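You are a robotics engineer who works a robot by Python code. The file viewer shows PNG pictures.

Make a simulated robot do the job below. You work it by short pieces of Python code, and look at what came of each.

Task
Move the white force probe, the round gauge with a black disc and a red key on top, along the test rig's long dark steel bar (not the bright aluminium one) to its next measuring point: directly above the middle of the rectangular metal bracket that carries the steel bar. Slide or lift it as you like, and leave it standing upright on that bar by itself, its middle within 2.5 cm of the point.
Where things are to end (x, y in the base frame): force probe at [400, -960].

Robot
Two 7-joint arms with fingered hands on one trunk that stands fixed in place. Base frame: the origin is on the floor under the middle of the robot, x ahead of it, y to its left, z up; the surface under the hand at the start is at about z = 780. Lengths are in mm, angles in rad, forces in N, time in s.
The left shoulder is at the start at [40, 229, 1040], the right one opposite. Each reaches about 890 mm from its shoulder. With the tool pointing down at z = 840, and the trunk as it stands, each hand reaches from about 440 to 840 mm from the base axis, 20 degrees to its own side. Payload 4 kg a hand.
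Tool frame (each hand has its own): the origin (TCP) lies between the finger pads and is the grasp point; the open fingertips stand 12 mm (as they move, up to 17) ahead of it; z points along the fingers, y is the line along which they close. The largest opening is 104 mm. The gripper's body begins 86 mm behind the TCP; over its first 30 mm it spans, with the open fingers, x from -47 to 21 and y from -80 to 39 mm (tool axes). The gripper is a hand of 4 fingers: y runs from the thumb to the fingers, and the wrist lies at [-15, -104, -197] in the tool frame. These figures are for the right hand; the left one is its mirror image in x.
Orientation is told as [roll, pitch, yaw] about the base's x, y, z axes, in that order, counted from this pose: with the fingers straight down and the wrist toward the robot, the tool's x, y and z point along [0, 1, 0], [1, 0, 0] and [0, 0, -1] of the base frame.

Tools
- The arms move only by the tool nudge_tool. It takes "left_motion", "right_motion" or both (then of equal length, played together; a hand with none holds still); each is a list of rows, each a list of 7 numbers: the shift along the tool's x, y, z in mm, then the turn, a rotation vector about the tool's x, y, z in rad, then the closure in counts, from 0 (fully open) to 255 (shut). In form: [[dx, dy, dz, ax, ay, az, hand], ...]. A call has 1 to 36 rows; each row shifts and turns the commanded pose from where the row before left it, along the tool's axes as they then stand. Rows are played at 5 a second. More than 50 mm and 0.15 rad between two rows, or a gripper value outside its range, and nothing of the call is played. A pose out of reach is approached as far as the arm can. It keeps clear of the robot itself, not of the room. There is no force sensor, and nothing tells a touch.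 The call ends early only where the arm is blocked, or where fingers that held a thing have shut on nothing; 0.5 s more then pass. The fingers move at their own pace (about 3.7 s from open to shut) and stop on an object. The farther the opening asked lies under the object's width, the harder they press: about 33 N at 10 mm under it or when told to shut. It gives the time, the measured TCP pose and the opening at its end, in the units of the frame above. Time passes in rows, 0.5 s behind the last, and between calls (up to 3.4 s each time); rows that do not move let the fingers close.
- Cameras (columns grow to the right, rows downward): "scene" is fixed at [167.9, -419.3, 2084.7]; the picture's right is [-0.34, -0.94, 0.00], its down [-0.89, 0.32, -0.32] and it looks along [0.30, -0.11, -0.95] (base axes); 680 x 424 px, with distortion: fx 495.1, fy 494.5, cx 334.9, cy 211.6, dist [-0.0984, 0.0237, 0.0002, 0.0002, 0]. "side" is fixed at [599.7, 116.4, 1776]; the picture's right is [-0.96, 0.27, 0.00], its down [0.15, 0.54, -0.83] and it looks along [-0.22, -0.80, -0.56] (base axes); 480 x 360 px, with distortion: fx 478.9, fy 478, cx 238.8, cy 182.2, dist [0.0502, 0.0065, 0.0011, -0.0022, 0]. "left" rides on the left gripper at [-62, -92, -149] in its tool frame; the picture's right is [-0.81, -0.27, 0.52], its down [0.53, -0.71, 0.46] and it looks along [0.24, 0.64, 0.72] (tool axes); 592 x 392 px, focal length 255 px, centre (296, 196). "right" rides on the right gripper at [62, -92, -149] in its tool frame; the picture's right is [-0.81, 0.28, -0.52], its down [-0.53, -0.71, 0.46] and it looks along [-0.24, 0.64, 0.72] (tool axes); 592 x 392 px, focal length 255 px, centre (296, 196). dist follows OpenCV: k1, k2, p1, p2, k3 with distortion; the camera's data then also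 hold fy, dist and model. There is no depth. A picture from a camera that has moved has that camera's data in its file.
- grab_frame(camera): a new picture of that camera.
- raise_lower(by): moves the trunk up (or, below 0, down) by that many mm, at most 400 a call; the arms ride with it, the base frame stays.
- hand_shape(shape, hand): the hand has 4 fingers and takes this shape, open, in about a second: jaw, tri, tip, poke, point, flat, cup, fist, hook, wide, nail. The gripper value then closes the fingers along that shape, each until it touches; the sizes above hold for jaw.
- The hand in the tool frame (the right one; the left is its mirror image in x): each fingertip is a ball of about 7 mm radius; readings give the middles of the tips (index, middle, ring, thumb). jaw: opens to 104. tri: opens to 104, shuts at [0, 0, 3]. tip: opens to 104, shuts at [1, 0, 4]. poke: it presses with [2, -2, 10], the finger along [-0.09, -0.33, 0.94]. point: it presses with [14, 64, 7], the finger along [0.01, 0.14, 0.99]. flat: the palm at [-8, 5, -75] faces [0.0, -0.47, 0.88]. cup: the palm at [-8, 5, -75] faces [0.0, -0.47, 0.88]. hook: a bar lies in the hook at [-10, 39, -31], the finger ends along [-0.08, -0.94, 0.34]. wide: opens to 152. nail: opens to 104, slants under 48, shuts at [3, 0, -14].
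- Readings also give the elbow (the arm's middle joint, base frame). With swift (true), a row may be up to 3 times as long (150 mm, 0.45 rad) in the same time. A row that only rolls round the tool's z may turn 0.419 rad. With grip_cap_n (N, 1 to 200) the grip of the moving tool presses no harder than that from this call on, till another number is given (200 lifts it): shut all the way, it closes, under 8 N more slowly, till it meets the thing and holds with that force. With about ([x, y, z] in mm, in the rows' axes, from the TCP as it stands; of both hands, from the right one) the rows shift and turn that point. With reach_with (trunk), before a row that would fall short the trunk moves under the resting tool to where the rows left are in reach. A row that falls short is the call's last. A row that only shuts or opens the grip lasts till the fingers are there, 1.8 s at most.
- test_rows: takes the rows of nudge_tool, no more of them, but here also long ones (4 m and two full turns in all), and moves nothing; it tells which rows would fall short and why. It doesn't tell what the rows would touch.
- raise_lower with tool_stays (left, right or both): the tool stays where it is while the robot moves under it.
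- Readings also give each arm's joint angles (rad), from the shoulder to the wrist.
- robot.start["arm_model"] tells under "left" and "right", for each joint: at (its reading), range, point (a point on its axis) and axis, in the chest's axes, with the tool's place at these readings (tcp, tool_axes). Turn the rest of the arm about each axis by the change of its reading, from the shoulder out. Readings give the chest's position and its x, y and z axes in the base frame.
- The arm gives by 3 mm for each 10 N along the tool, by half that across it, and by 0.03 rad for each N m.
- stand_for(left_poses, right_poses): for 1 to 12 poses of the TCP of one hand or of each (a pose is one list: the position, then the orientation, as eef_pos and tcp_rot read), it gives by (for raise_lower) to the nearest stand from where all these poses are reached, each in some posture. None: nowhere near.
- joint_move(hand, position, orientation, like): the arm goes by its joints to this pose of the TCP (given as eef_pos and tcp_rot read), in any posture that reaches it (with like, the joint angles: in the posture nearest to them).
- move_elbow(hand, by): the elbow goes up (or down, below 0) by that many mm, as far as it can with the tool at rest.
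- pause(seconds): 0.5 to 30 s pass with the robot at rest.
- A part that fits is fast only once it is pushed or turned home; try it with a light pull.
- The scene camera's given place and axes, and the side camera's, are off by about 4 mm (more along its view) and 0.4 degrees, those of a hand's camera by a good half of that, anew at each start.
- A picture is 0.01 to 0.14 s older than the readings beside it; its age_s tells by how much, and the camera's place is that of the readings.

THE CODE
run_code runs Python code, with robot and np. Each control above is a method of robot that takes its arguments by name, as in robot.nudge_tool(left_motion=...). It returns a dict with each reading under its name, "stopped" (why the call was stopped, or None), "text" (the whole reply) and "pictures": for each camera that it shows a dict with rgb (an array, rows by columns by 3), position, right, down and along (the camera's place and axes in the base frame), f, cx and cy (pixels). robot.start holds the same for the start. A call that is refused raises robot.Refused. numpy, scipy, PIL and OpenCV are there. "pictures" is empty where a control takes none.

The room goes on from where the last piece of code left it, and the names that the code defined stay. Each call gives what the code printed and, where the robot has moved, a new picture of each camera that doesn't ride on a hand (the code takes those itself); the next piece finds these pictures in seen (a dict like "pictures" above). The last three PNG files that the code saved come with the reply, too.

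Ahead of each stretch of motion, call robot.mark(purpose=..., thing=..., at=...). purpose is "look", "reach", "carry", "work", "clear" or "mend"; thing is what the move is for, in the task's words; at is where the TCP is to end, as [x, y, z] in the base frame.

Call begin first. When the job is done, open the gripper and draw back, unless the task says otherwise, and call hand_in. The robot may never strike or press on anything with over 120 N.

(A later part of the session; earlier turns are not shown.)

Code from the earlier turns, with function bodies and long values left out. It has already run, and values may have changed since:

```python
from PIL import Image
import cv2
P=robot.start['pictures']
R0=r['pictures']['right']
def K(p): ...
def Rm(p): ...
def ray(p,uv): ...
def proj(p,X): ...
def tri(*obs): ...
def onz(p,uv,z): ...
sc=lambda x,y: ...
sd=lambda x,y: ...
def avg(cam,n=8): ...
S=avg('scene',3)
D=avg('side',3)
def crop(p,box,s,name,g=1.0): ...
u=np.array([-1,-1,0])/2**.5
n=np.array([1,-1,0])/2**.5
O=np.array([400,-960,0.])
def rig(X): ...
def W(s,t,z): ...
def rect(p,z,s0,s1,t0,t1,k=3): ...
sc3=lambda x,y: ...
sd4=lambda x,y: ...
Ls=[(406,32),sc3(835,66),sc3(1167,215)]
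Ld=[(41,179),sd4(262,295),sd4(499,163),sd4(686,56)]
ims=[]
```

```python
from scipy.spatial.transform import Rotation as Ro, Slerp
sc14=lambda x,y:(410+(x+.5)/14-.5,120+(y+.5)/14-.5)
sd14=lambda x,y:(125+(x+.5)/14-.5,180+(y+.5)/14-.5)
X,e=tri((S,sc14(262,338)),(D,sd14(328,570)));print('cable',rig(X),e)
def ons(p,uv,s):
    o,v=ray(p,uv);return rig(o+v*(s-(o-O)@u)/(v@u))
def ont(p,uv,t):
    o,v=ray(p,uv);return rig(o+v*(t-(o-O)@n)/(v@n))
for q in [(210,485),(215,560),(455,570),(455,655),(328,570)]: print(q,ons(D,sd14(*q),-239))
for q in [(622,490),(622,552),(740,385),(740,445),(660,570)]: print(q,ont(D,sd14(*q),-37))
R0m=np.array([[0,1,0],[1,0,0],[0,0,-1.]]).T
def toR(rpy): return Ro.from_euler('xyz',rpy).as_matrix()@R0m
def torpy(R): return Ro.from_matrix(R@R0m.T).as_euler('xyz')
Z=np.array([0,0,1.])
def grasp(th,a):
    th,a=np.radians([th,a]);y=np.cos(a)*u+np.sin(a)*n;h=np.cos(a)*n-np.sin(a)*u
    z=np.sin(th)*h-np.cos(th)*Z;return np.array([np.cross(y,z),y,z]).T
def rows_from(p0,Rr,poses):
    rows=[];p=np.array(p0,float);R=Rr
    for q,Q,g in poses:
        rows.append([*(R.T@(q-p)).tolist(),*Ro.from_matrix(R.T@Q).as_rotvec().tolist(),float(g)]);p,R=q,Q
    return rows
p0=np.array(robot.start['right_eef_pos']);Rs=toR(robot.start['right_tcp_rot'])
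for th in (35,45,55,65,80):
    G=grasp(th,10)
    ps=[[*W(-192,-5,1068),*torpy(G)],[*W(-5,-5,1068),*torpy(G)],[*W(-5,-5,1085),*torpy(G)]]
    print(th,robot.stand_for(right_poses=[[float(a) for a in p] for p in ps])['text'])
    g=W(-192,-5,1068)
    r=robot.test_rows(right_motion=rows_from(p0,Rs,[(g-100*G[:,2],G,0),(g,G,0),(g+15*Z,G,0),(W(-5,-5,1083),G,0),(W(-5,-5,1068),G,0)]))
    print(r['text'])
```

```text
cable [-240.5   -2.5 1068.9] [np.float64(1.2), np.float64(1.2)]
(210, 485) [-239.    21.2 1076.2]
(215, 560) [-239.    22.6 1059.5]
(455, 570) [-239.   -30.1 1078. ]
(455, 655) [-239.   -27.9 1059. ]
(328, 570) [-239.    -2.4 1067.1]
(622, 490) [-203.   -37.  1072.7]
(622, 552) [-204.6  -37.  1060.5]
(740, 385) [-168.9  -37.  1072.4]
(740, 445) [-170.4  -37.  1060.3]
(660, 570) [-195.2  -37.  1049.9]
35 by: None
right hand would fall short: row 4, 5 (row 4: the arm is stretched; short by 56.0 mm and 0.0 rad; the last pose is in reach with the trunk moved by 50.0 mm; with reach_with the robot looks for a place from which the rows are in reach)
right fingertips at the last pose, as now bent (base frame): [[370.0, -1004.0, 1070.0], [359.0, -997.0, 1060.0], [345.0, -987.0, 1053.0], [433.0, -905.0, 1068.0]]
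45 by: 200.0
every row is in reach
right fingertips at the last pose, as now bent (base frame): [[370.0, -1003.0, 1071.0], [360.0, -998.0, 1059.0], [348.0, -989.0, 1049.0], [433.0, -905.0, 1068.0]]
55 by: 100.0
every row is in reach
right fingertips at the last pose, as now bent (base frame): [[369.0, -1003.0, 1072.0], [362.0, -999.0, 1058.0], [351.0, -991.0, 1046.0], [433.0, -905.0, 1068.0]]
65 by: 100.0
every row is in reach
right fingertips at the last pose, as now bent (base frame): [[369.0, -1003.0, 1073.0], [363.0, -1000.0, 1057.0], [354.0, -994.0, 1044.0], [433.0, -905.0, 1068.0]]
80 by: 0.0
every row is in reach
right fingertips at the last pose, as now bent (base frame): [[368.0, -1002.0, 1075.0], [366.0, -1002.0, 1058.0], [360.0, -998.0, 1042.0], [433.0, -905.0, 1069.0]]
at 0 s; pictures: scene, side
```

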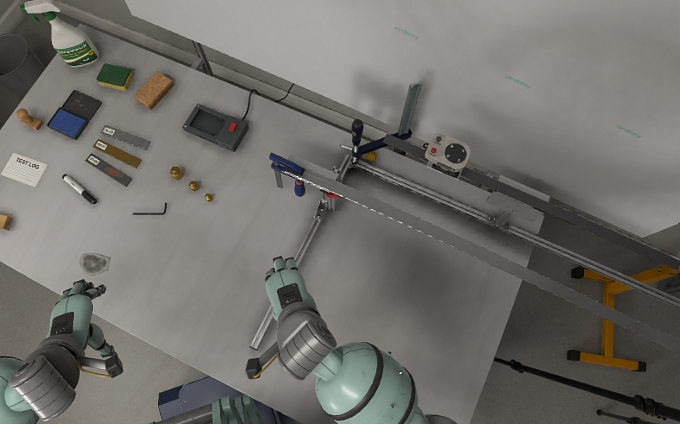

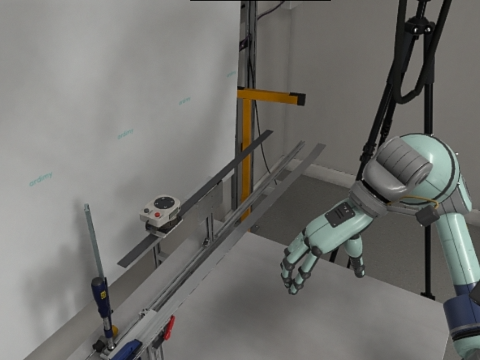

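```python
from scipy.optimize import least_squares
am=robot.start['arm_model']['right'];q0=np.array(am['at']);rg=np.array(am['range'])
Cp=np.array(robot.start['chest position']);Ca=np.array(robot.start['chest axes']).T
def fk(q,dz=0):
    R=np.eye(3);t=np.zeros(3);pts=[]
    for i in range(7):
        a=np.array(am['axis'][i]);p=np.array(am['point'][i]);pts.append(Cp+dz*Z+Ca@(R@p+t))
        Ri=Ro.from_rotvec(a/np.linalg.norm(a)*(q[i]-q0[i])).as_matrix()
        t=R@(p-Ri@p)+t;R=R@Ri
    return Cp+dz*Z+Ca@(R@np.array(am['tcp'])+t),Ca@R@np.array(am['tool_axes']).T,np.array(pts)
print(fk(q0))
def ik(p,Rt,qs,dz=0):
    def f(q):
        a,B,_=fk(q,dz);return np.r_[a-p,300*Ro.from_matrix(Rt.T@B).as_rotvec(),2*(q-qs)]
    r=least_squares(f,np.clip(qs,rg[:,0]+.021,rg[:,1]-.021),bounds=(rg[:,0]+.02,rg[:,1]-.02));return r.x,np.linalg.norm(r.fun[:6])
def ease(N,ramp=3):
    v=np.minimum(1,np.minimum((np.arange(N)+.7)/ramp,(N-np.arange(N)-.3)/ramp));return np.cumsum(v)/v.sum()
def seg(pa,Ra,pb,Rb,N,ga=0,gb=None,ramp=3):
    gb=ga if gb is None else gb
    rv=Ro.from_matrix(Ra.T@Rb).as_rotvec()
    return [(pa+(pb-pa)*f,Ra@Ro.from_rotvec(rv*f).as_matrix(),ga+(gb-ga)*f) for f in ease(N,ramp)]
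off=p0-fk(q0)[0];print(off)
np.set_printoptions(suppress=True,precision=2,linewidth=160)
for th in (50,58,66):
    G=grasp(th,10);g=W(-192,-10,1069);e=W(-5,-10,1069)
    path=seg(p0,Rs,g-100*G[:,2],G,20)+seg(g-100*G[:,2],G,g,G,4)+seg(g,G,e+12*Z,G,8)
    q=q0.copy();print(th)
    for i,(p,R,_) in enumerate(path):
        q,err=ik(p-off,R,q)
        if i%4==3: pts=fk(q)[2];print(i,q,round(err,1),rig(pts[3]+off),rig(pts[5]+off),rig(pts[6]+off))
for nm,a,b in [('blue clamp',sc3(188,328),sd4(318,1128)),('red',sc3(300,408),sd4(452,1027))]:
    X,e=tri((S,a),(D,b));print(nm,rig(X),e)
for z in (940,970,1000): print(z,rig(onz(S,sc3(700,570),z)),rig(onz(D,sd4(620,778),z)))
```

```text
(array([ 299.35943, -374.64322, 1210.835  ]), array([[-7.2371000e-04,  9.9994707e-01,  1.3101690e-02],
       [ 9.9999990e-01,  7.9994000e-04, -1.7947400e-03],
       [-1.7932200e-03,  1.3101330e-02, -9.9994719e-01]]), array([[  39.43819, -156.69474, 1039.75277],
       [  39.45239, -227.69474, 1039.75277],
       [  17.05099, -318.39934, 1083.85199],
       [ -16.25047, -523.80634, 1209.60146],
       [  50.66176, -496.29316, 1286.32382],
       [ 192.44072, -389.36512, 1406.76095],
       [ 226.0684 , -389.45828, 1363.21382]]))
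[17.44057 -2.25678 -5.035  ]
50
3 [ 0.62  1.96  0.3   1.95 -1.3   1.62 -2.4 ] 0.0 [  -9.9 -576.  1163.8] [-238.2 -511.4 1374.1] [-259.2 -478.9 1335. ]
7 [ 0.9   1.82 -0.02  1.98 -1.72  1.64 -2.05] 0.0 [  -4.1 -555.8 1110.6] [-217.8 -472.4 1329.3] [-229.4 -429.4 1297. ]
11 [ 0.95  1.81 -0.25  1.92 -2.06  1.58 -1.63] 0.0 [  -5.9 -550.2 1101.3] [-223.  -415.9 1289.3] [-220.3 -368.5 1261.4]
15 [ 0.43  1.77  0.06  1.7  -2.31  1.59 -1.17] 0.0 [ -33.9 -521.9 1112.3] [-241.5 -333.4 1260.2] [-223.5 -288.9 1233.4]
19 [-0.05  1.94  0.25  1.42 -2.22  1.49 -0.8 ] 0.0 [ -73.1 -508.2 1163.8] [-253.7 -261.8 1248.6] [-226.8 -223.  1220.3]
23 [-0.49  2.03  0.35  1.12 -2.11  1.21 -0.72] 0.0 [-131.1 -472.2 1165.7] [-267.  -186.4 1184.3] [-240.1 -147.6 1156. ]
27 [-0.28  1.89  0.28  1.05 -2.19  1.15 -0.92] 0.0 [ -86.7 -486.8 1138.3] [-173.5 -186.4 1190.3] [-146.7 -147.5 1162. ]
31 [-0.15  1.81  0.26  0.86 -2.19  1.05 -1.18] 0.0 [ -68.2 -493.6 1118.8] [ -79.9 -186.4 1196.3] [ -53.1 -147.6 1168. ]
58
3 [ 0.66  1.92  0.29  1.97 -1.32  1.63 -2.39] 0.0 [  -8.4 -570.9 1152.8] [-233.1 -514.  1369.1] [-255.3 -481.2 1330.9]
7 [ 1.12  1.83 -0.23  2.03 -1.73  1.58 -2.04] 0.0 [   5.9 -564.8 1096.9] [-207.9 -480.4 1315.2] [-221.7 -436.3 1285.3]
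11 [ 1.16  1.88 -0.51  2.01 -2.08  1.44 -1.55] 0.0 [  12.8 -574.6 1095.4] [-212.3 -430.1 1265.6] [-211.9 -380.6 1241.7]
15 [ 1.08  1.71 -0.55  1.83 -2.45  1.57 -1.11] 0.0 [ -19.9 -526.8 1072.4] [-233.9 -353.  1228.8] [-217.4 -305.4 1206.8]
19 [ 1.12  1.47 -0.52  1.58 -2.74  1.69 -0.97] 0.0 [ -71.8 -478.  1037. ] [-249.7 -284.2 1213.8] [-223.5 -241.8 1190.5]
23 [ 1.27  1.3  -0.75  1.24 -2.84  1.46 -0.96] 0.0 [-121.7 -448.3 1023.6] [-264.4 -200.7 1160.8] [-238.3 -158.3 1137.5]
27 [ 1.23  1.46 -0.73  1.18 -2.72  1.3  -1.04] 0.0 [ -77.2 -474.2 1036.8] [-170.9 -200.7 1166.8] [-144.8 -158.3 1143.5]
31 [ 1.24  1.54 -0.71  1.01 -2.62  1.12 -1.2 ] 0.0 [ -55.3 -490.9 1047.2] [ -77.4 -200.7 1172.8] [ -51.3 -158.3 1149.5]
66
3 [ 0.7   1.88  0.28  1.99 -1.34  1.64 -2.38] 0.0 [  -7.9 -564.6 1141. ] [-228.1 -516.2 1363.8] [-251.4 -483.1 1326.6]
7 [ 1.25  1.9  -0.4   2.08 -1.71  1.45 -2.02] 0.0 [  20.3 -586.  1092.7] [-198.1 -487.1 1300. ] [-214.1 -442.  1272.7]
11 [ 1.29  1.95 -0.69  2.09 -2.12  1.3  -1.46] 0.0 [  27.9 -597.9 1087.8] [-202.1 -441.7 1240.1] [-203.9 -390.3 1220.4]
15 [ 1.24  1.8  -0.81  1.94 -2.51  1.43 -0.93] 0.0 [   1.  -552.1 1073.3] [-227.1 -368.6 1194.9] [-212.  -318.4 1178.1]
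19 [ 1.22  1.62 -0.82  1.71 -2.7   1.56 -0.69] 0.0 [ -38.4 -505.9 1052.3] [-246.7 -301.5 1176.2] [-221.  -256.3 1158.3]
23 [ 1.27  1.39 -0.89  1.33 -2.84  1.36 -0.73] 0.0 [ -98.6 -460.6 1027.8] [-262.5 -211.6 1135.5] [-236.8 -166.3 1117.6]
27 [ 1.24  1.55 -0.89  1.27 -2.72  1.18 -0.8 ] 0.0 [ -55.5 -490.6 1042.7] [-169.  -211.6 1141.5] [-143.3 -166.3 1123.6]
31 [ 1.24  1.64 -0.9   1.11 -2.6   0.99 -0.93] 0.0 [ -32.9 -511.1 1053. ] [ -75.5 -211.6 1147.5] [ -49.8 -166.3 1129.6]
blue clamp [-484.6 -164.1 1011.3] [np.float64(4.3), np.float64(4.3)]
red [-383.3 -170.6  977.6] [np.float64(0.7), np.float64(0.7)]
940 [ -41.5 -146.6  940. ] [-146.3 -124.5  940. ]
970 [ -46.1 -157.1  970. ] [-173.4 -142.3  970. ]
1000 [ -50.8 -167.6 1000. ] [-200.6 -160.  1000. ]
at 0 s; pictures: none, as the robot has not moved
```

```python
def tips(st):
    R=toR(st['right_tcp_rot']);return np.array(st['right_eef_pos'])+np.array(st['right_fingertips'])@R.T
def over(p,box,s,pts,g=.8,lines=()):
    a=(255*(p['rgb']/255.)**g).astype(np.uint8)
    im=Image.fromarray(a).crop(box); im=np.array(im.resize((im.width*s,im.height*s),Image.LANCZOS))
    f=lambda X:((proj(p,X)-box[:2]+.5)*s-.5).round().astype(np.int32)
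    if len(pts):
        for x,y in f(pts): cv2.drawMarker(im,(int(x),int(y)),(255,0,0),cv2.MARKER_CROSS,12,1)
    for L in lines: cv2.polylines(im,[f(L)],False,(255,255,0),1)
    return im
T=tips(robot.start)
Image.fromarray(over(S,(240,230,340,330),8,T)).save('a.png')
Image.fromarray(over(D,(270,220,380,310),8,T)).save('b.png')
Image.fromarray(over(R0,(200,130,420,380),4,T)).save('c.png')
G=grasp(52,10);g=W(-192,-10,1069);pre=g-100*G[:,2]
path=seg(p0,Rs,pre,G,19)
rows=rows_from(p0,Rs,path);A=np.array(rows);print(np.linalg.norm(A[:,:3],axis=1).max(),np.linalg.norm(A[:,3:6],axis=1).max(),rig(pre))
print(robot.test_rows(right_motion=rows)['text'])
print(robot.test_rows(right_motion=rows_from(p0,Rs,path+seg(pre,G,g,G,4)+seg(g,G,W(5,-10,1085),G,8)))['text'])
```

```text
26.116312680899583 0.1393972734880732 [-178.3  -87.6 1130.6]
every row is in reach
right fingertips at the last pose, as now bent (base frame): [[433.0, -822.0, 1135.0], [425.0, -817.0, 1121.0], [414.0, -810.0, 1110.0], [497.0, -724.0, 1131.0]]
every row is in reach
right fingertips at the last pose, as now bent (base frame): [[359.0, -1007.0, 1089.0], [350.0, -1002.0, 1075.0], [339.0, -994.0, 1064.0], [422.0, -908.0, 1085.0]]
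at 0 s; pictures: scene, side, a.png, b.png, c.png
```

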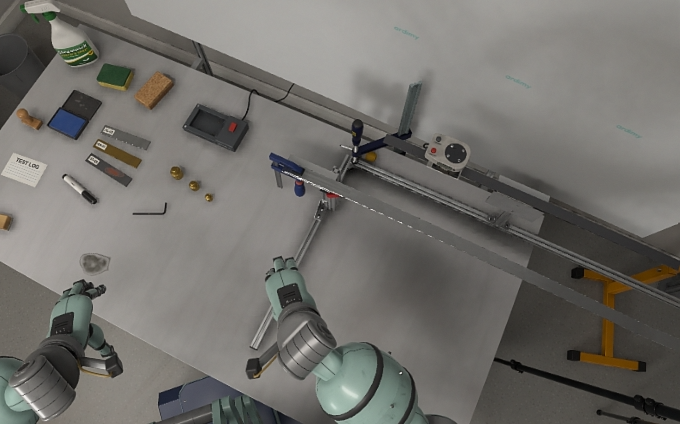

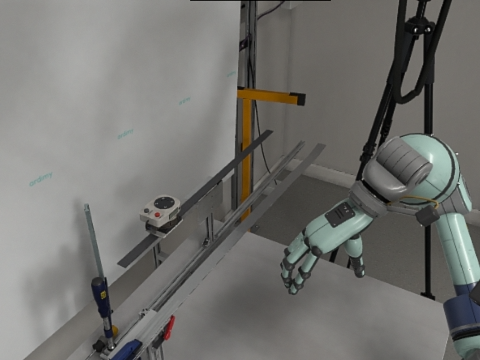

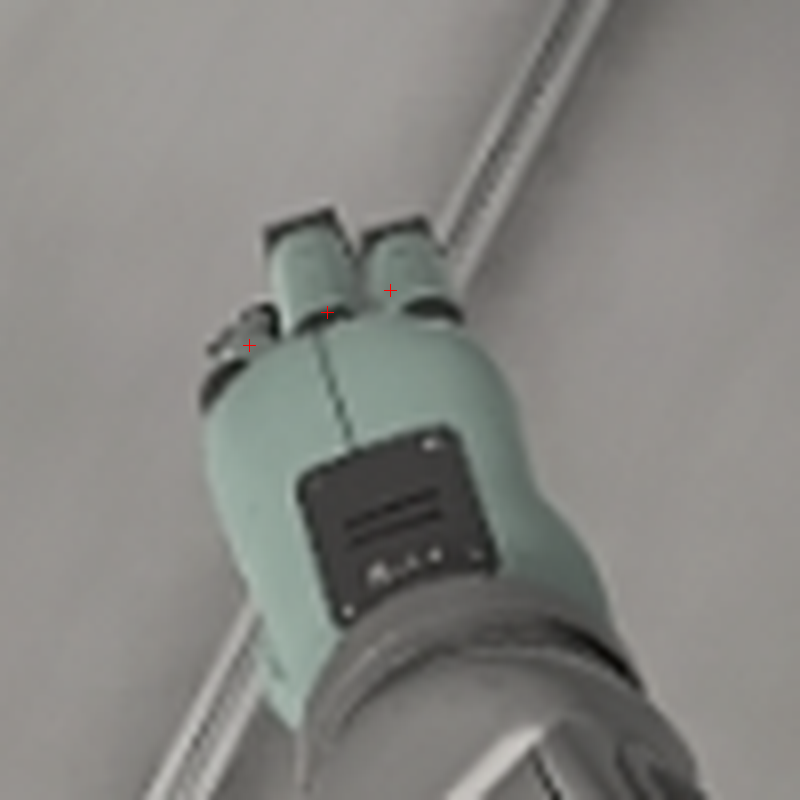

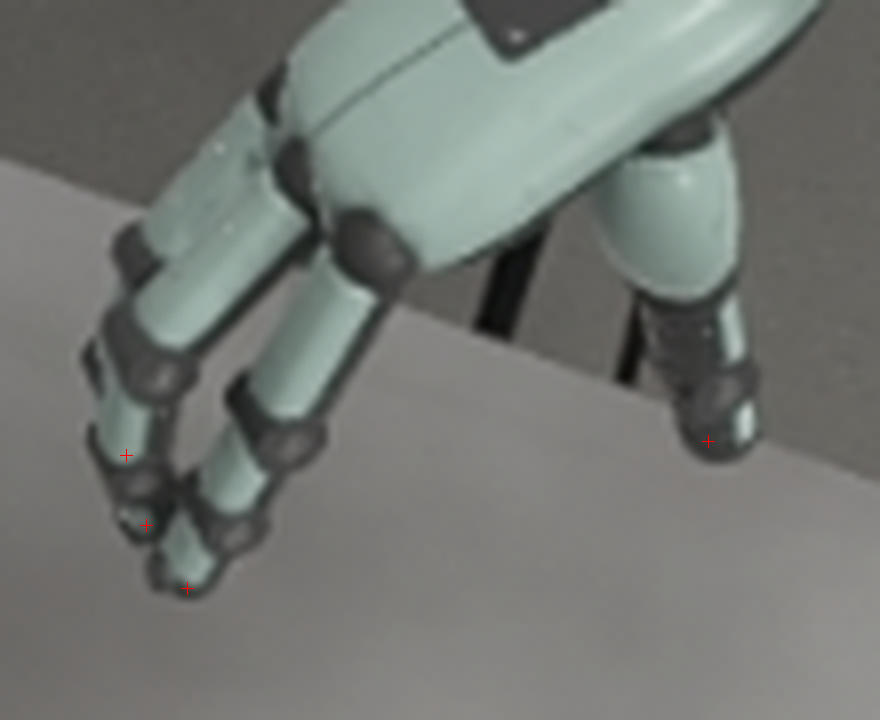

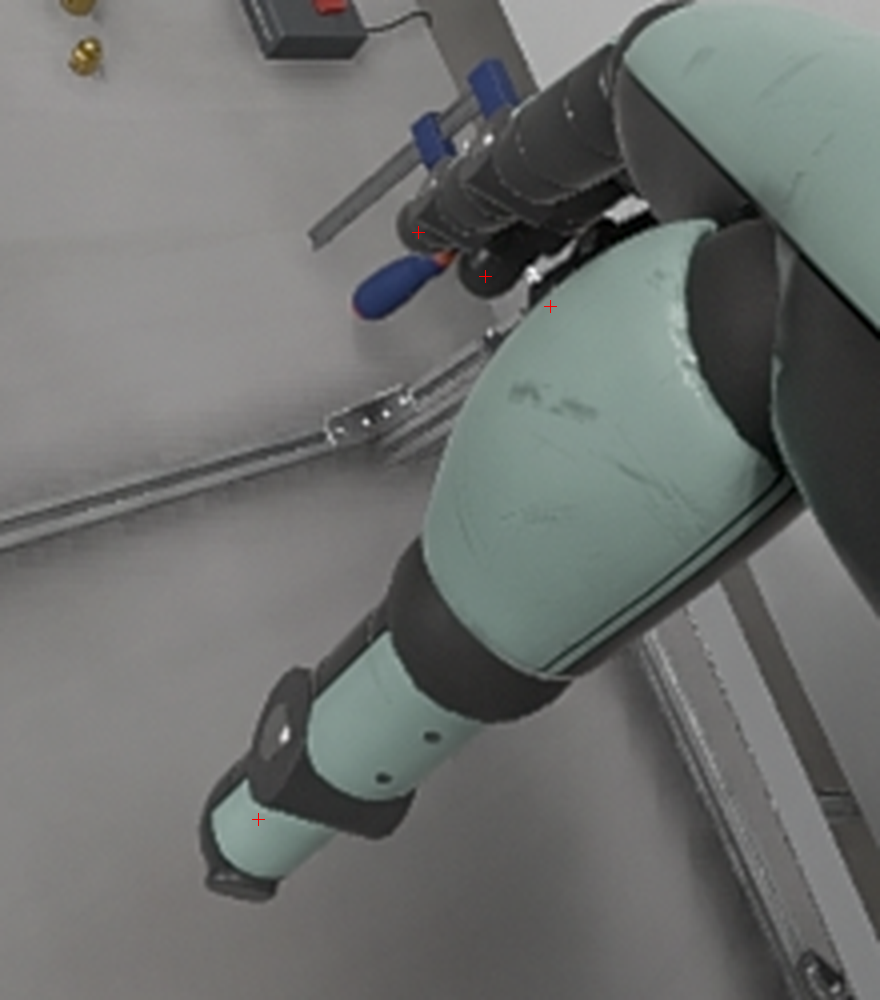

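```python
robot.mark(purpose='reach',thing='force probe',at=g.round().tolist())
r=robot.hand_shape(shape='wide',hand='right');print(r['right_fingertips'],r['right_gripper_width'])
r=robot.nudge_tool(right_motion=rows);print(r['text'])
cp,cR=pre.copy(),G.copy()
def rep(r):
    print('tcp',rig(r['right_eef_pos']),'cmd',rig(cp),'roterr',Ro.from_matrix(toR(r['right_tcp_rot'])@cR.T).as_rotvec(degrees=True),'w',r['right_gripper_width'],r['stopped']);print([rig(t) for t in tips(r)])
rep(r)
H1=robot.grab_frame(camera='right')['pictures']['right']
feat=np.array([W(-224.8,-18.7,1082.3),W(-225.1,13.1,1082.3),W(-176.6,-2.3,1079.7),W(-225.4,-29.8,1016),W(-145.5,-29.2,1016),W(-240,-2.5,1068)])
barl=[np.array([W(s,t,1010) for s in range(-343,300,10)]) for t in (-13.5,12)]
Image.fromarray(over(H1,(0,0,592,392),2,feat)).save('a.png')
Image.fromarray(over(H1,(150,190,350,390),5,feat,lines=barl)).save('b.png')
```

```text
[[6.3, 81.7, -13.2], [-10.8, 80.6, -11.6], [-28.0, 81.7, -15.9], [-1.3, -83.5, -13.6]] 148.7
time: 5.8
left_eef_pos: [376.3, -73.5, 1252.5]
left_tcp_rot: [0.0, 0.001, 0.001]
left_gripper_width: 103.7
left_shape: jaw
left_fingertips: [[-6.2, 57.9, 3.1], [11.2, 58.8, 3.6], [28.0, 60.4, -0.1], [-0.3, -58.8, 1.7]]
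left_joint angles: [2.403, 0.054, -1.199, 1.384, 1.681, -1.976, 1.384]
left_elbow: [265.7, 220.7, 1303.1]
right_eef_pos: [461.5, -770.3, 1131.8]
right_tcp_rot: [0.91, -0.003, -2.173]
right_gripper_width: 150.8
right_shape: wide
right_fingertips: [[6.0, 83.1, -13.3], [-11.5, 82.7, -13.1], [-27.9, 84.4, -17.1], [-1.1, -82.7, -15.0]]
right_joint angles: [1.244, 1.354, -0.494, 1.473, -2.819, 1.772, -1.169]
right_elbow: [132.6, -562.3, 1039.1]
right joints allow a turn about the tool's z of: [1.571, -3.491]
trunk travel left (down, up): [-245.0, 262.0]
chest position: [13.1, 1.1, 1039.7]
chest axes: [[0.9999, 0.0001, -0.0133], [-0.0001, 1.0, 0.0001], [0.0133, -0.0001, 0.9999]]
tcp [-177.6  -90.7 1131.8] cmd [-178.3  -87.6 1130.6] roterr [-0.22 -0.02  0.5 ] w 150.8 None
[array([ -94.7,  -82.2, 1144.9]), array([ -93.1,  -92.7, 1131. ]), array([ -89. , -105.4, 1120.5]), array([-256.7, -118. , 1139.9])]
at 6 s; pictures: scene, side, a.png, b.png
```

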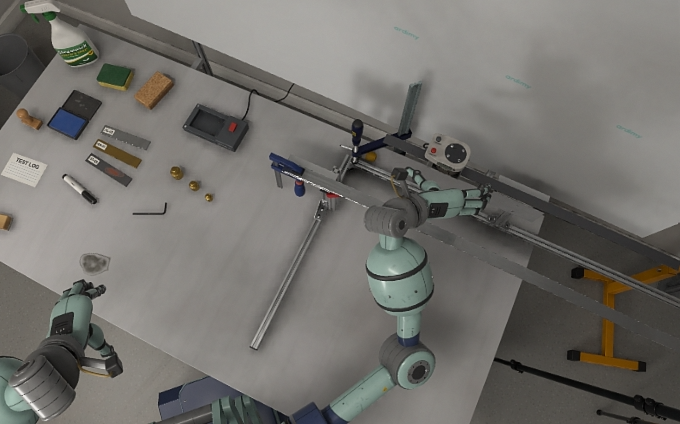

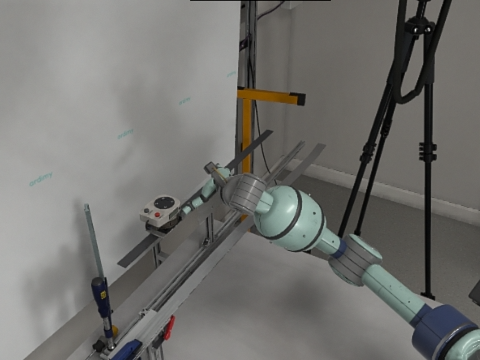

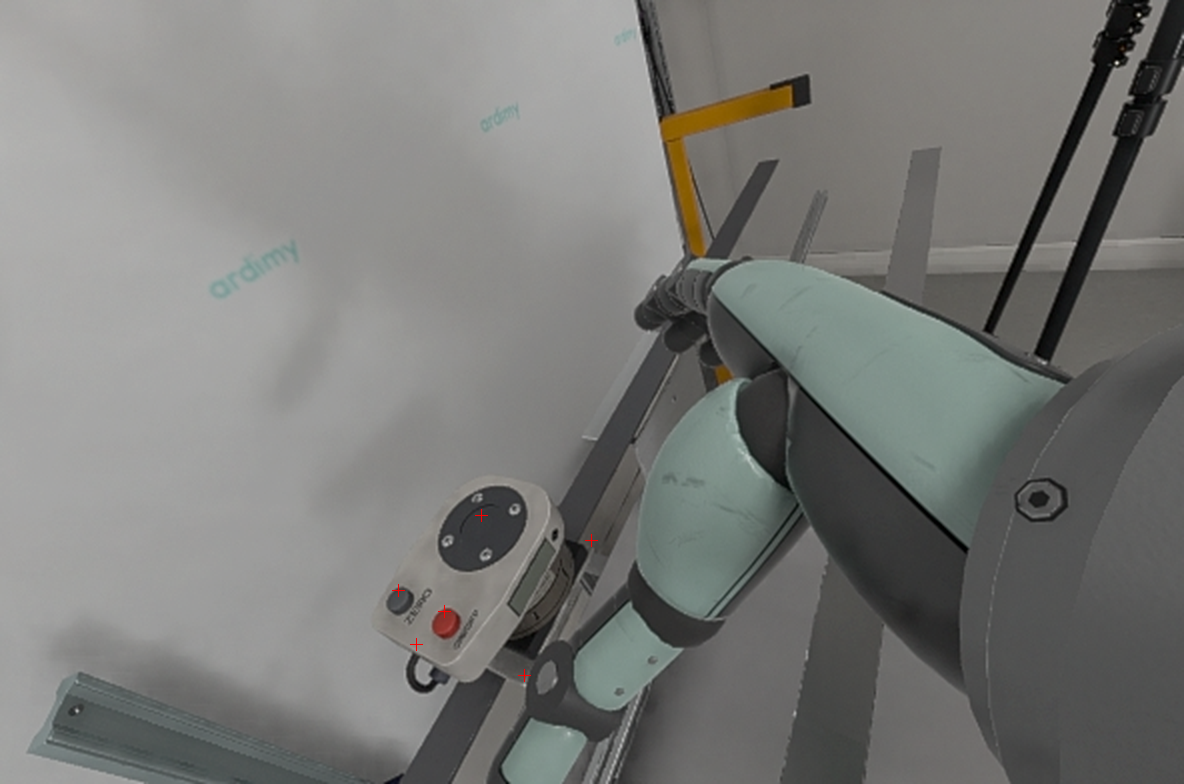

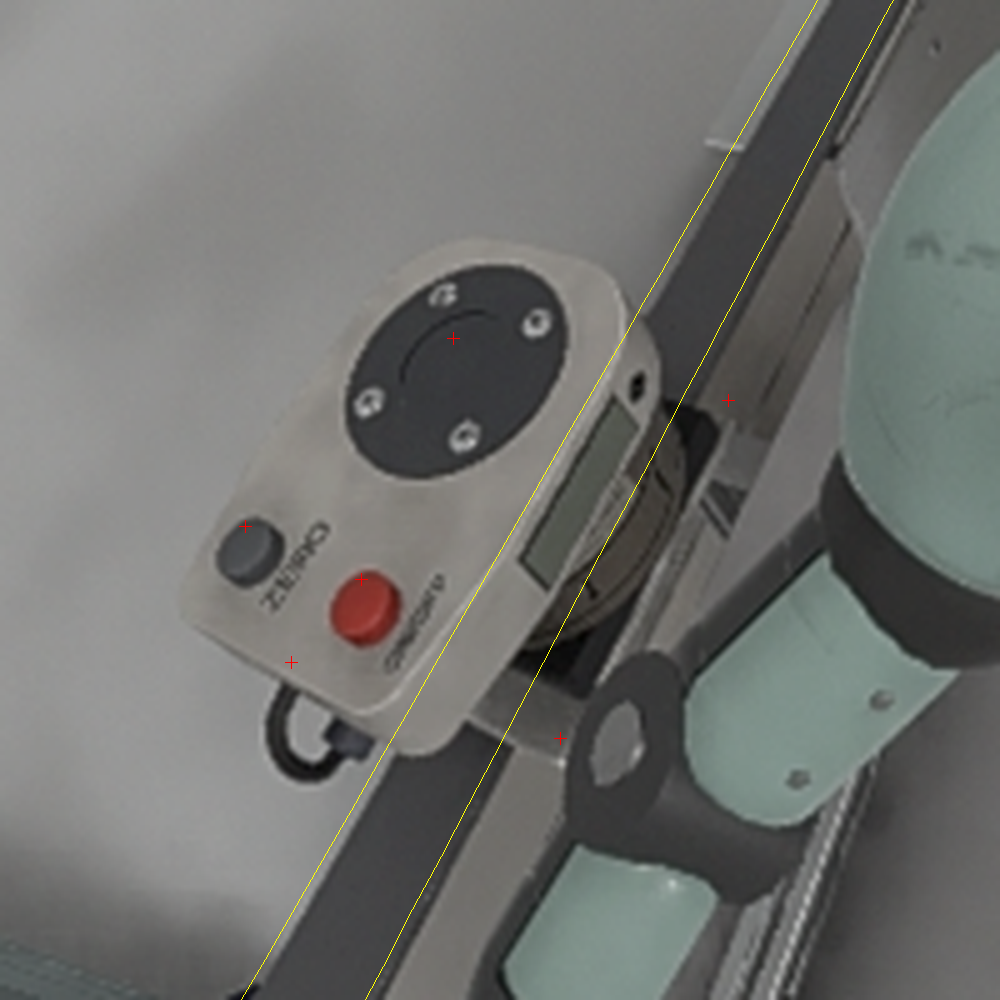

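```python
H2=robot.grab_frame(camera='right')['pictures']['right']
print(H1['position'],H2['position'],H1['along'],H2['along'])
cam_t=Rs.T@(R0['position']-p0);cam_R=Rs.T@Rm(R0).T
def tcp_from(H):
    R=Rm(H).T@cam_R.T;return H['position']-R@cam_t,R
print(cam_t,rig(tcp_from(H1)[0]),rig(tcp_from(H2)[0]))
h5=lambda x,y:(150+(x+.5)/5-.5,190+(y+.5)/5-.5)
for nm,a,b,c in [('red',(321,302),(344,567),(361,608)),('grey',(351,233),(278,543),(244,550)),('s1',(432,277),(340,500),(369,402)),('s2',(500,303),(379,470),(443,295)),('s3',(476,363),(432,490),(537,323)),('s4',(409,334),(393,522),(464,436))]:
    o=[(S,sc(*a)),(D,sd(*b)),(H1,h5(*c))]
    print(nm,rig(tri(o[0],o[1])[0]),rig(tri(o[0],o[2])[0]),tri(o[0],o[2])[1][0],rig(tri(*o)[0]),rig(onz(H1,h5(*c),1080)))
Image.fromarray(np.hstack([rect(H2,z,-270,-120,-60,60,4) for z in (1078,1074)])).save('a.png')
T=tips(r)
Image.fromarray(over(seen['scene'],(390,130,510,240),8,T)).save('b.png')
Image.fromarray(np.hstack([over(seen['side'],(130,150,250,250),8,T),over(H2,(220,125,380,392),3,T)[:800]])).save('c.png')
```

```text
[ 449.3 -649.  1272.5] [ 449.3 -649.  1272.5] [-0.02 -0.77 -0.63] [-0.02 -0.77 -0.63]
[  62.5   -91.9  -150.33] [-178.2  -89.5 1131.2] [-178.2  -89.5 1131.2]
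red [-224.8  -18.7 1082.3] [-225.9   -9.3 1066.4] 1.0 [-226.5  -20.  1082.5] [-228.7  -20.4 1080. ]
grey [-225.1   13.1 1082.3] [-226.3   19.9 1071.9] 1.2 [-226.5   12.2 1082.1] [-228.5   12.  1080. ]
s1 [-190.8    9.1 1082.5] [-190.9   17.4 1069.1] 0.5 [-192.1    8.6 1081.3] [-194.7    6.9 1080. ]
s2 [-163.4   11.1 1079.6] [-163.1   18.5 1068.2] 0.1 [-164.4   11.1 1078.1] [-168.4    6.7 1080. ]
s3 [-163.   -15.2 1078.6] [-162.4   -8.  1066.2] 0.1 [-164.2  -15.4 1077.3] [-168.6  -19.9 1080. ]
s4 [-190.1  -16.  1080.4] [-190.    -7.1 1065.5] 0.2 [-191.6  -16.8 1079.7] [-194.7  -19.4 1080. ]
at 6 s; pictures: a.png, b.png, c.png
```

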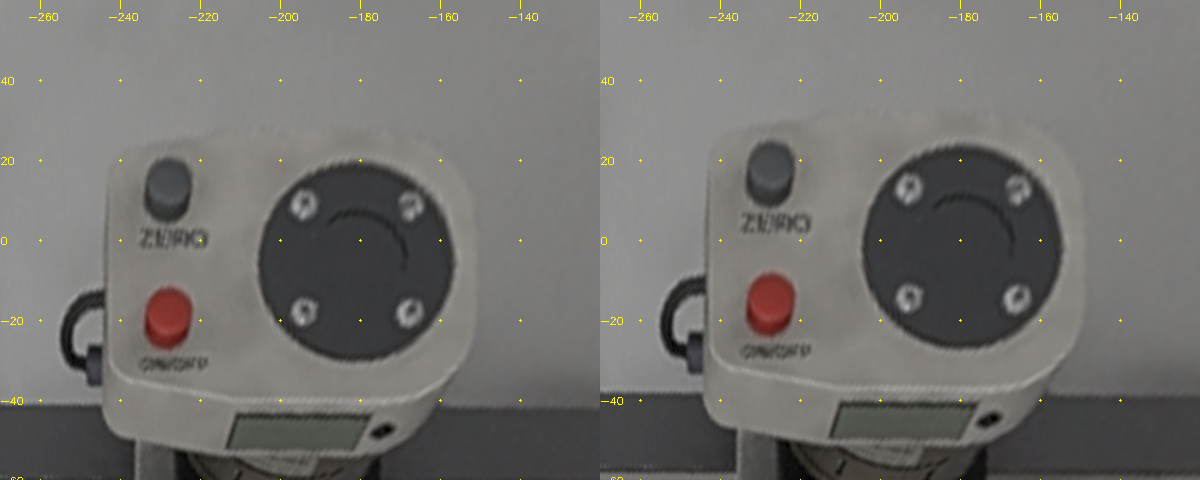

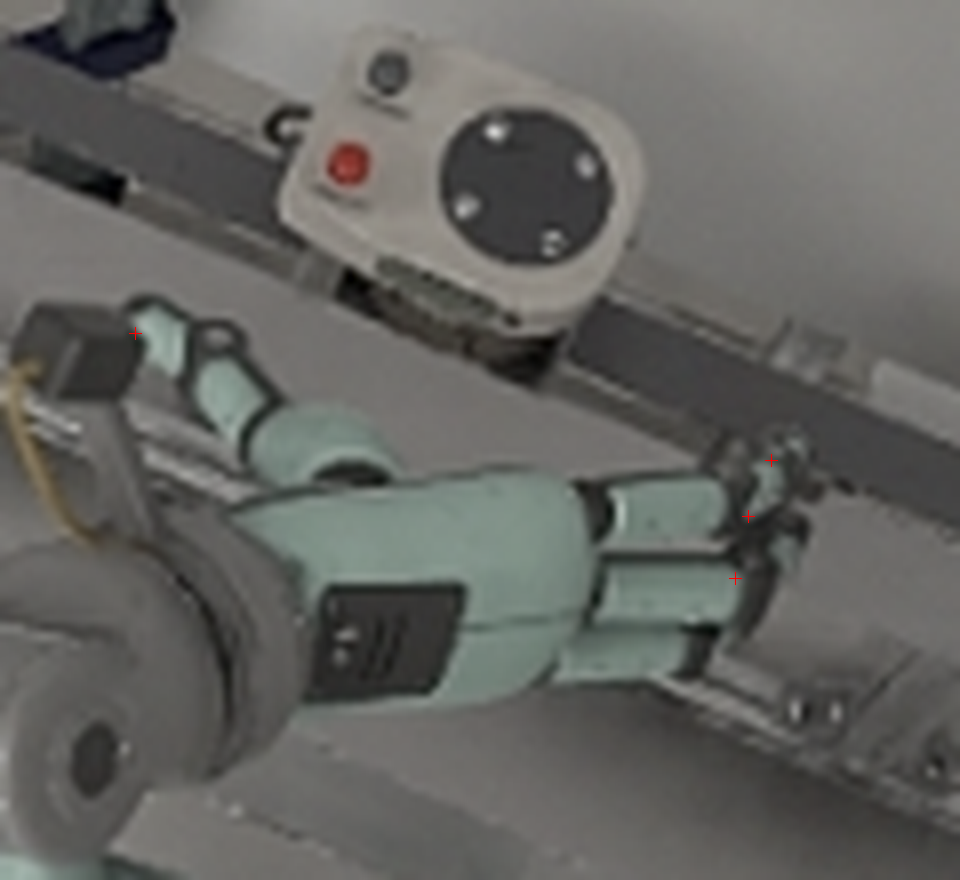

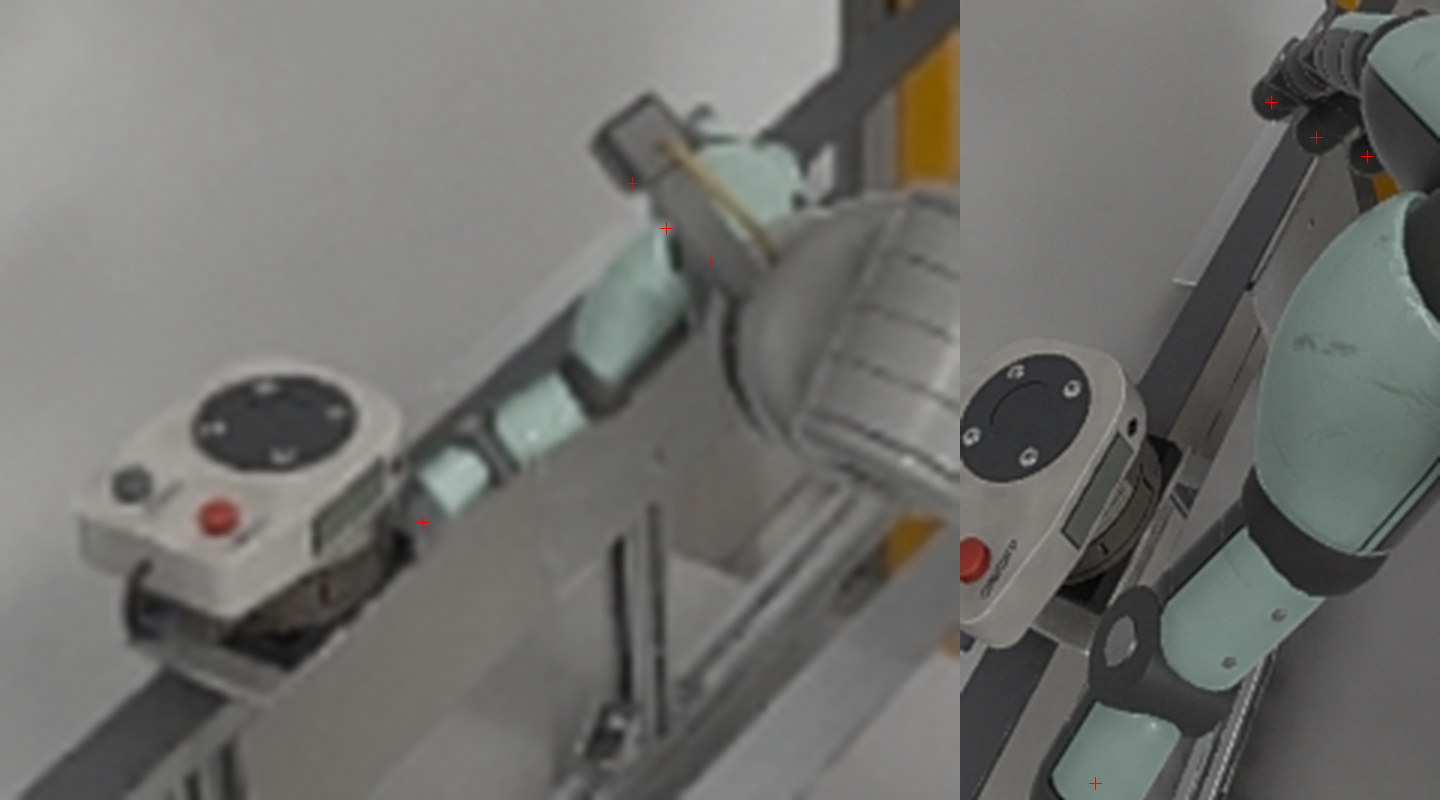

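```python
def go(poses,**kw):
    global cp,cR
    rows=rows_from(cp,cR,poses)
    t=robot.test_rows(right_motion=rows)['text']
    assert t.startswith('every row'),t
    r=robot.nudge_tool(right_motion=rows,**kw)
    cp,cR=poses[-1][0].copy(),poses[-1][1].copy()
    rep(r);print(r['right_joint angles'],r['right_fingertips'],r['chest position'],r['time']);return r
g=W(-195.5,-11,1069)
robot.mark(purpose='reach',thing='force probe',at=g.round().tolist())
r=go(seg(cp,cR,g,G,7,0,45))
H3=robot.grab_frame(camera='right')['pictures']['right'];print(rig(tcp_from(H3)[0]))
Image.fromarray(over(H3,(170,130,410,392),4,np.vstack([tips(r),feat[:3]]))).save('a.png')
S3=robot.grab_frame(camera='scene')['pictures']['scene'];D3=robot.grab_frame(camera='side')['pictures']['side']
Image.fromarray(over(S3,(390,110,510,220),8,tips(r))).save('b.png')
Image.fromarray(over(D3,(110,160,230,270),8,tips(r))).save('c.png')
```

```text
tcp [-193.2  -13.2 1070.7] cmd [-195.5  -11.  1069. ] roterr [-0.15  0.29 -0.13] w 124.5 None
[array([-128.7,   -0. , 1077.2]), array([-124.3,   -9.5, 1063.5]), array([-120.5,  -21.9, 1053.5]), array([-258.6,  -26.6, 1072.1])]
[1.414, 1.262, -0.843, 1.166, -2.81, 1.515, -1.054] [[6.0, 65.8, -2.3], [-11.0, 68.5, -1.8], [-26.8, 70.0, -5.7], [0.1, -66.8, -2.7]] [14.3, 0.5, 1040.4] 7.8
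[-195.7  -12.3 1067.9]
at 8 s; pictures: scene, side, a.png, b.png, c.png
```

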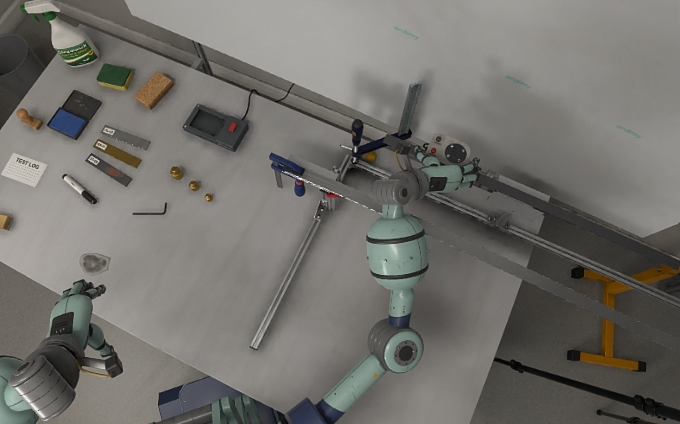

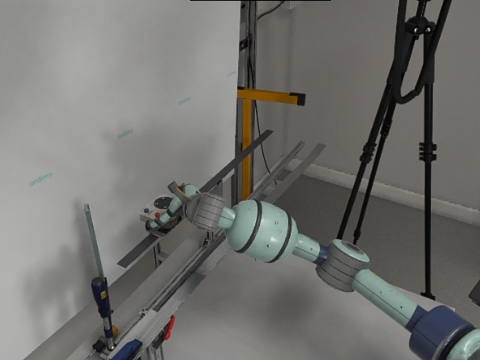

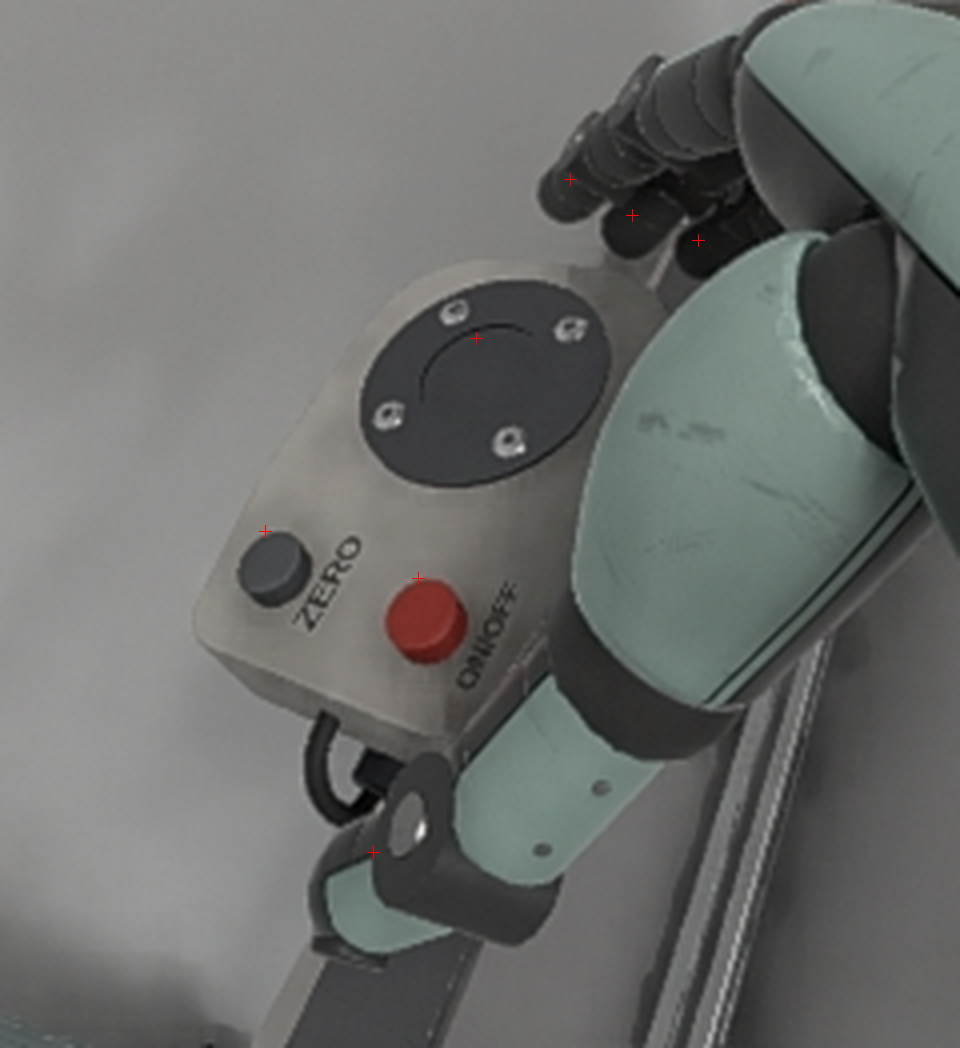

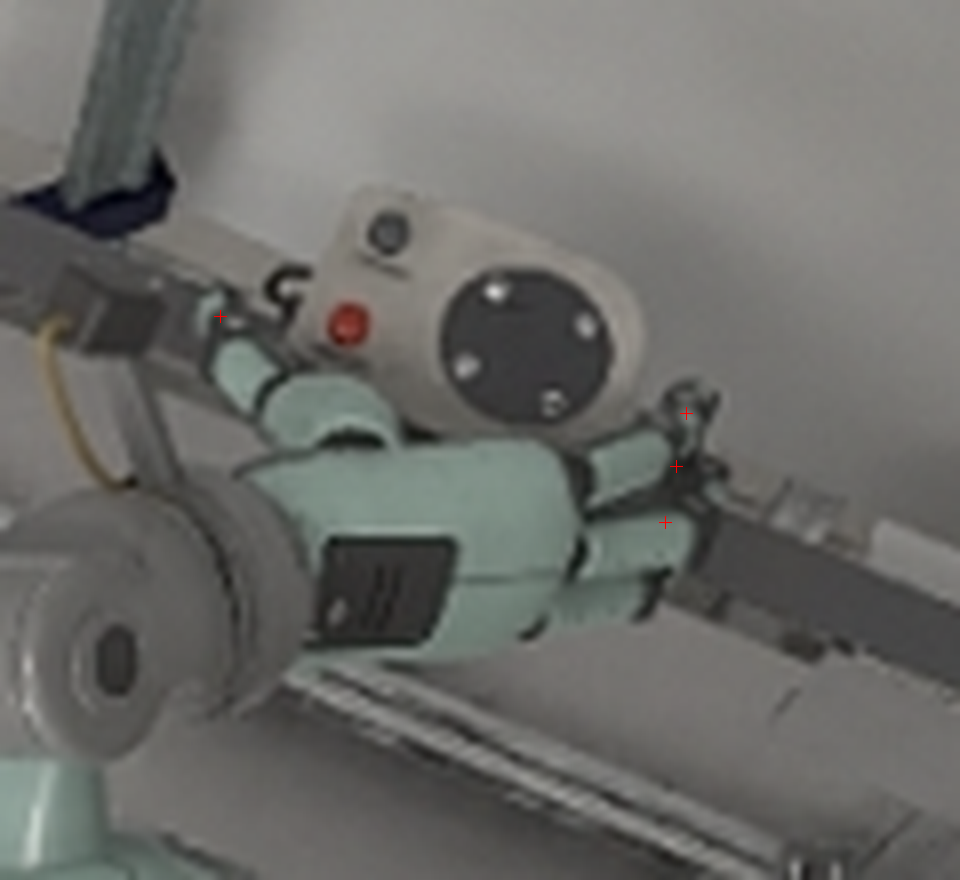

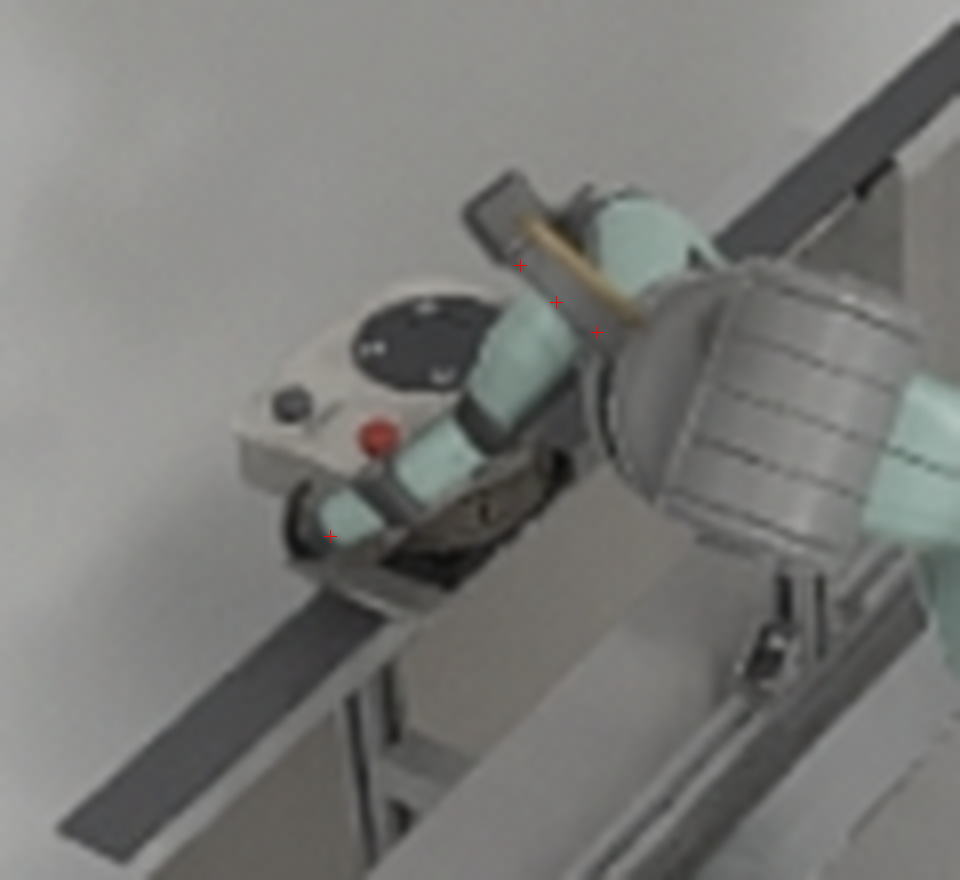

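```python
h4=lambda x,y:(170+(x+.5)/4-.5,130+(y+.5)/4-.5)
F=[('red',(321,302),(344,567),(361,608),(421,617)),('grey',(351,233),(278,543),(244,550),(270,565)),('s1',(432,277),(340,500),(369,402),(388,415)),('s2',(500,303),(379,470),(443,295),(454,311)),('s3',(476,363),(432,490),(537,323),(570,329)),('s4',(409,334),(393,522),(464,436),(509,441))]
def camat(p,R,H):
    H=dict(H);M=R@cam_R;H.update(position=p+R@np.array([62,-92,-149.]),right=M[:,0],down=M[:,1],along=M[:,2]);return H
H1c,H3c=camat(pre,G,H1),camat(g,G,H3)
for nm,a,b,c,d in F:
    X,e=tri((H1,h5(*c)),(H3,h4(*d)));X2,e2=tri((H1c,h5(*c)),(H3c,h4(*d)))
    print(nm,rig(X),e[0],rig(X2),e2[0],rig(onz(H3,h4(*d),1078)),rig(onz(H3c,h4(*d),1078)))
Image.fromarray(np.hstack([rect(H3,z,-280,-110,-70,50,4) for z in (1076,1072)])).save('a.png')
# thumb joint position
for nm,a,b,c in [('IP',(237,322),None,(408,822))]:
    X,e=tri((S3,(390+(a[0]+.5)/8-.5,110+(a[1]+.5)/8-.5)),(H3,h4(*c)));print(nm,rig(X),e)
Image.fromarray(over(S3,(400,125,490,190),12,[])).save('b.png')
```

```text
red [-228.7  -19.9 1079. ] 0.4 [-229.   -18.1 1078.6] 0.0 [-228.7  -19.6 1078. ] [-228.7  -17.7 1078. ]
grey [-228.9   11.2 1079.8] 0.8 [-228.8   13.6 1078.7] 0.3 [-228.7   12.  1078. ] [-228.7   13.9 1078. ]
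s1 [-193.5   11.2 1074.7] 0.7 [-193.8   12.5 1074.5] 0.1 [-195.9    7.4 1078. ] [-195.9    9.4 1078. ]
s2 [-166.    11.6 1074.1] 0.7 [-166.8   12.7 1074.1] 0.1 [-169.8    7.3 1078. ] [-169.8    9.2 1078. ]
s3 [-166.3  -15.6 1074. ] 0.7 [-167.2  -14.5 1074.3] 0.1 [-170.  -19. 1078.] [-170.1  -17.1 1078. ]
s4 [-193.6  -16.1 1075.2] 0.7 [-194.2  -14.8 1075.3] 0.2 [-195.8  -18.7 1078. ] [-195.9  -16.8 1078. ]
IP [-253.4  -26.2 1069. ] [np.float64(1.4), np.float64(1.4)]
at 8 s; pictures: a.png, b.png
```

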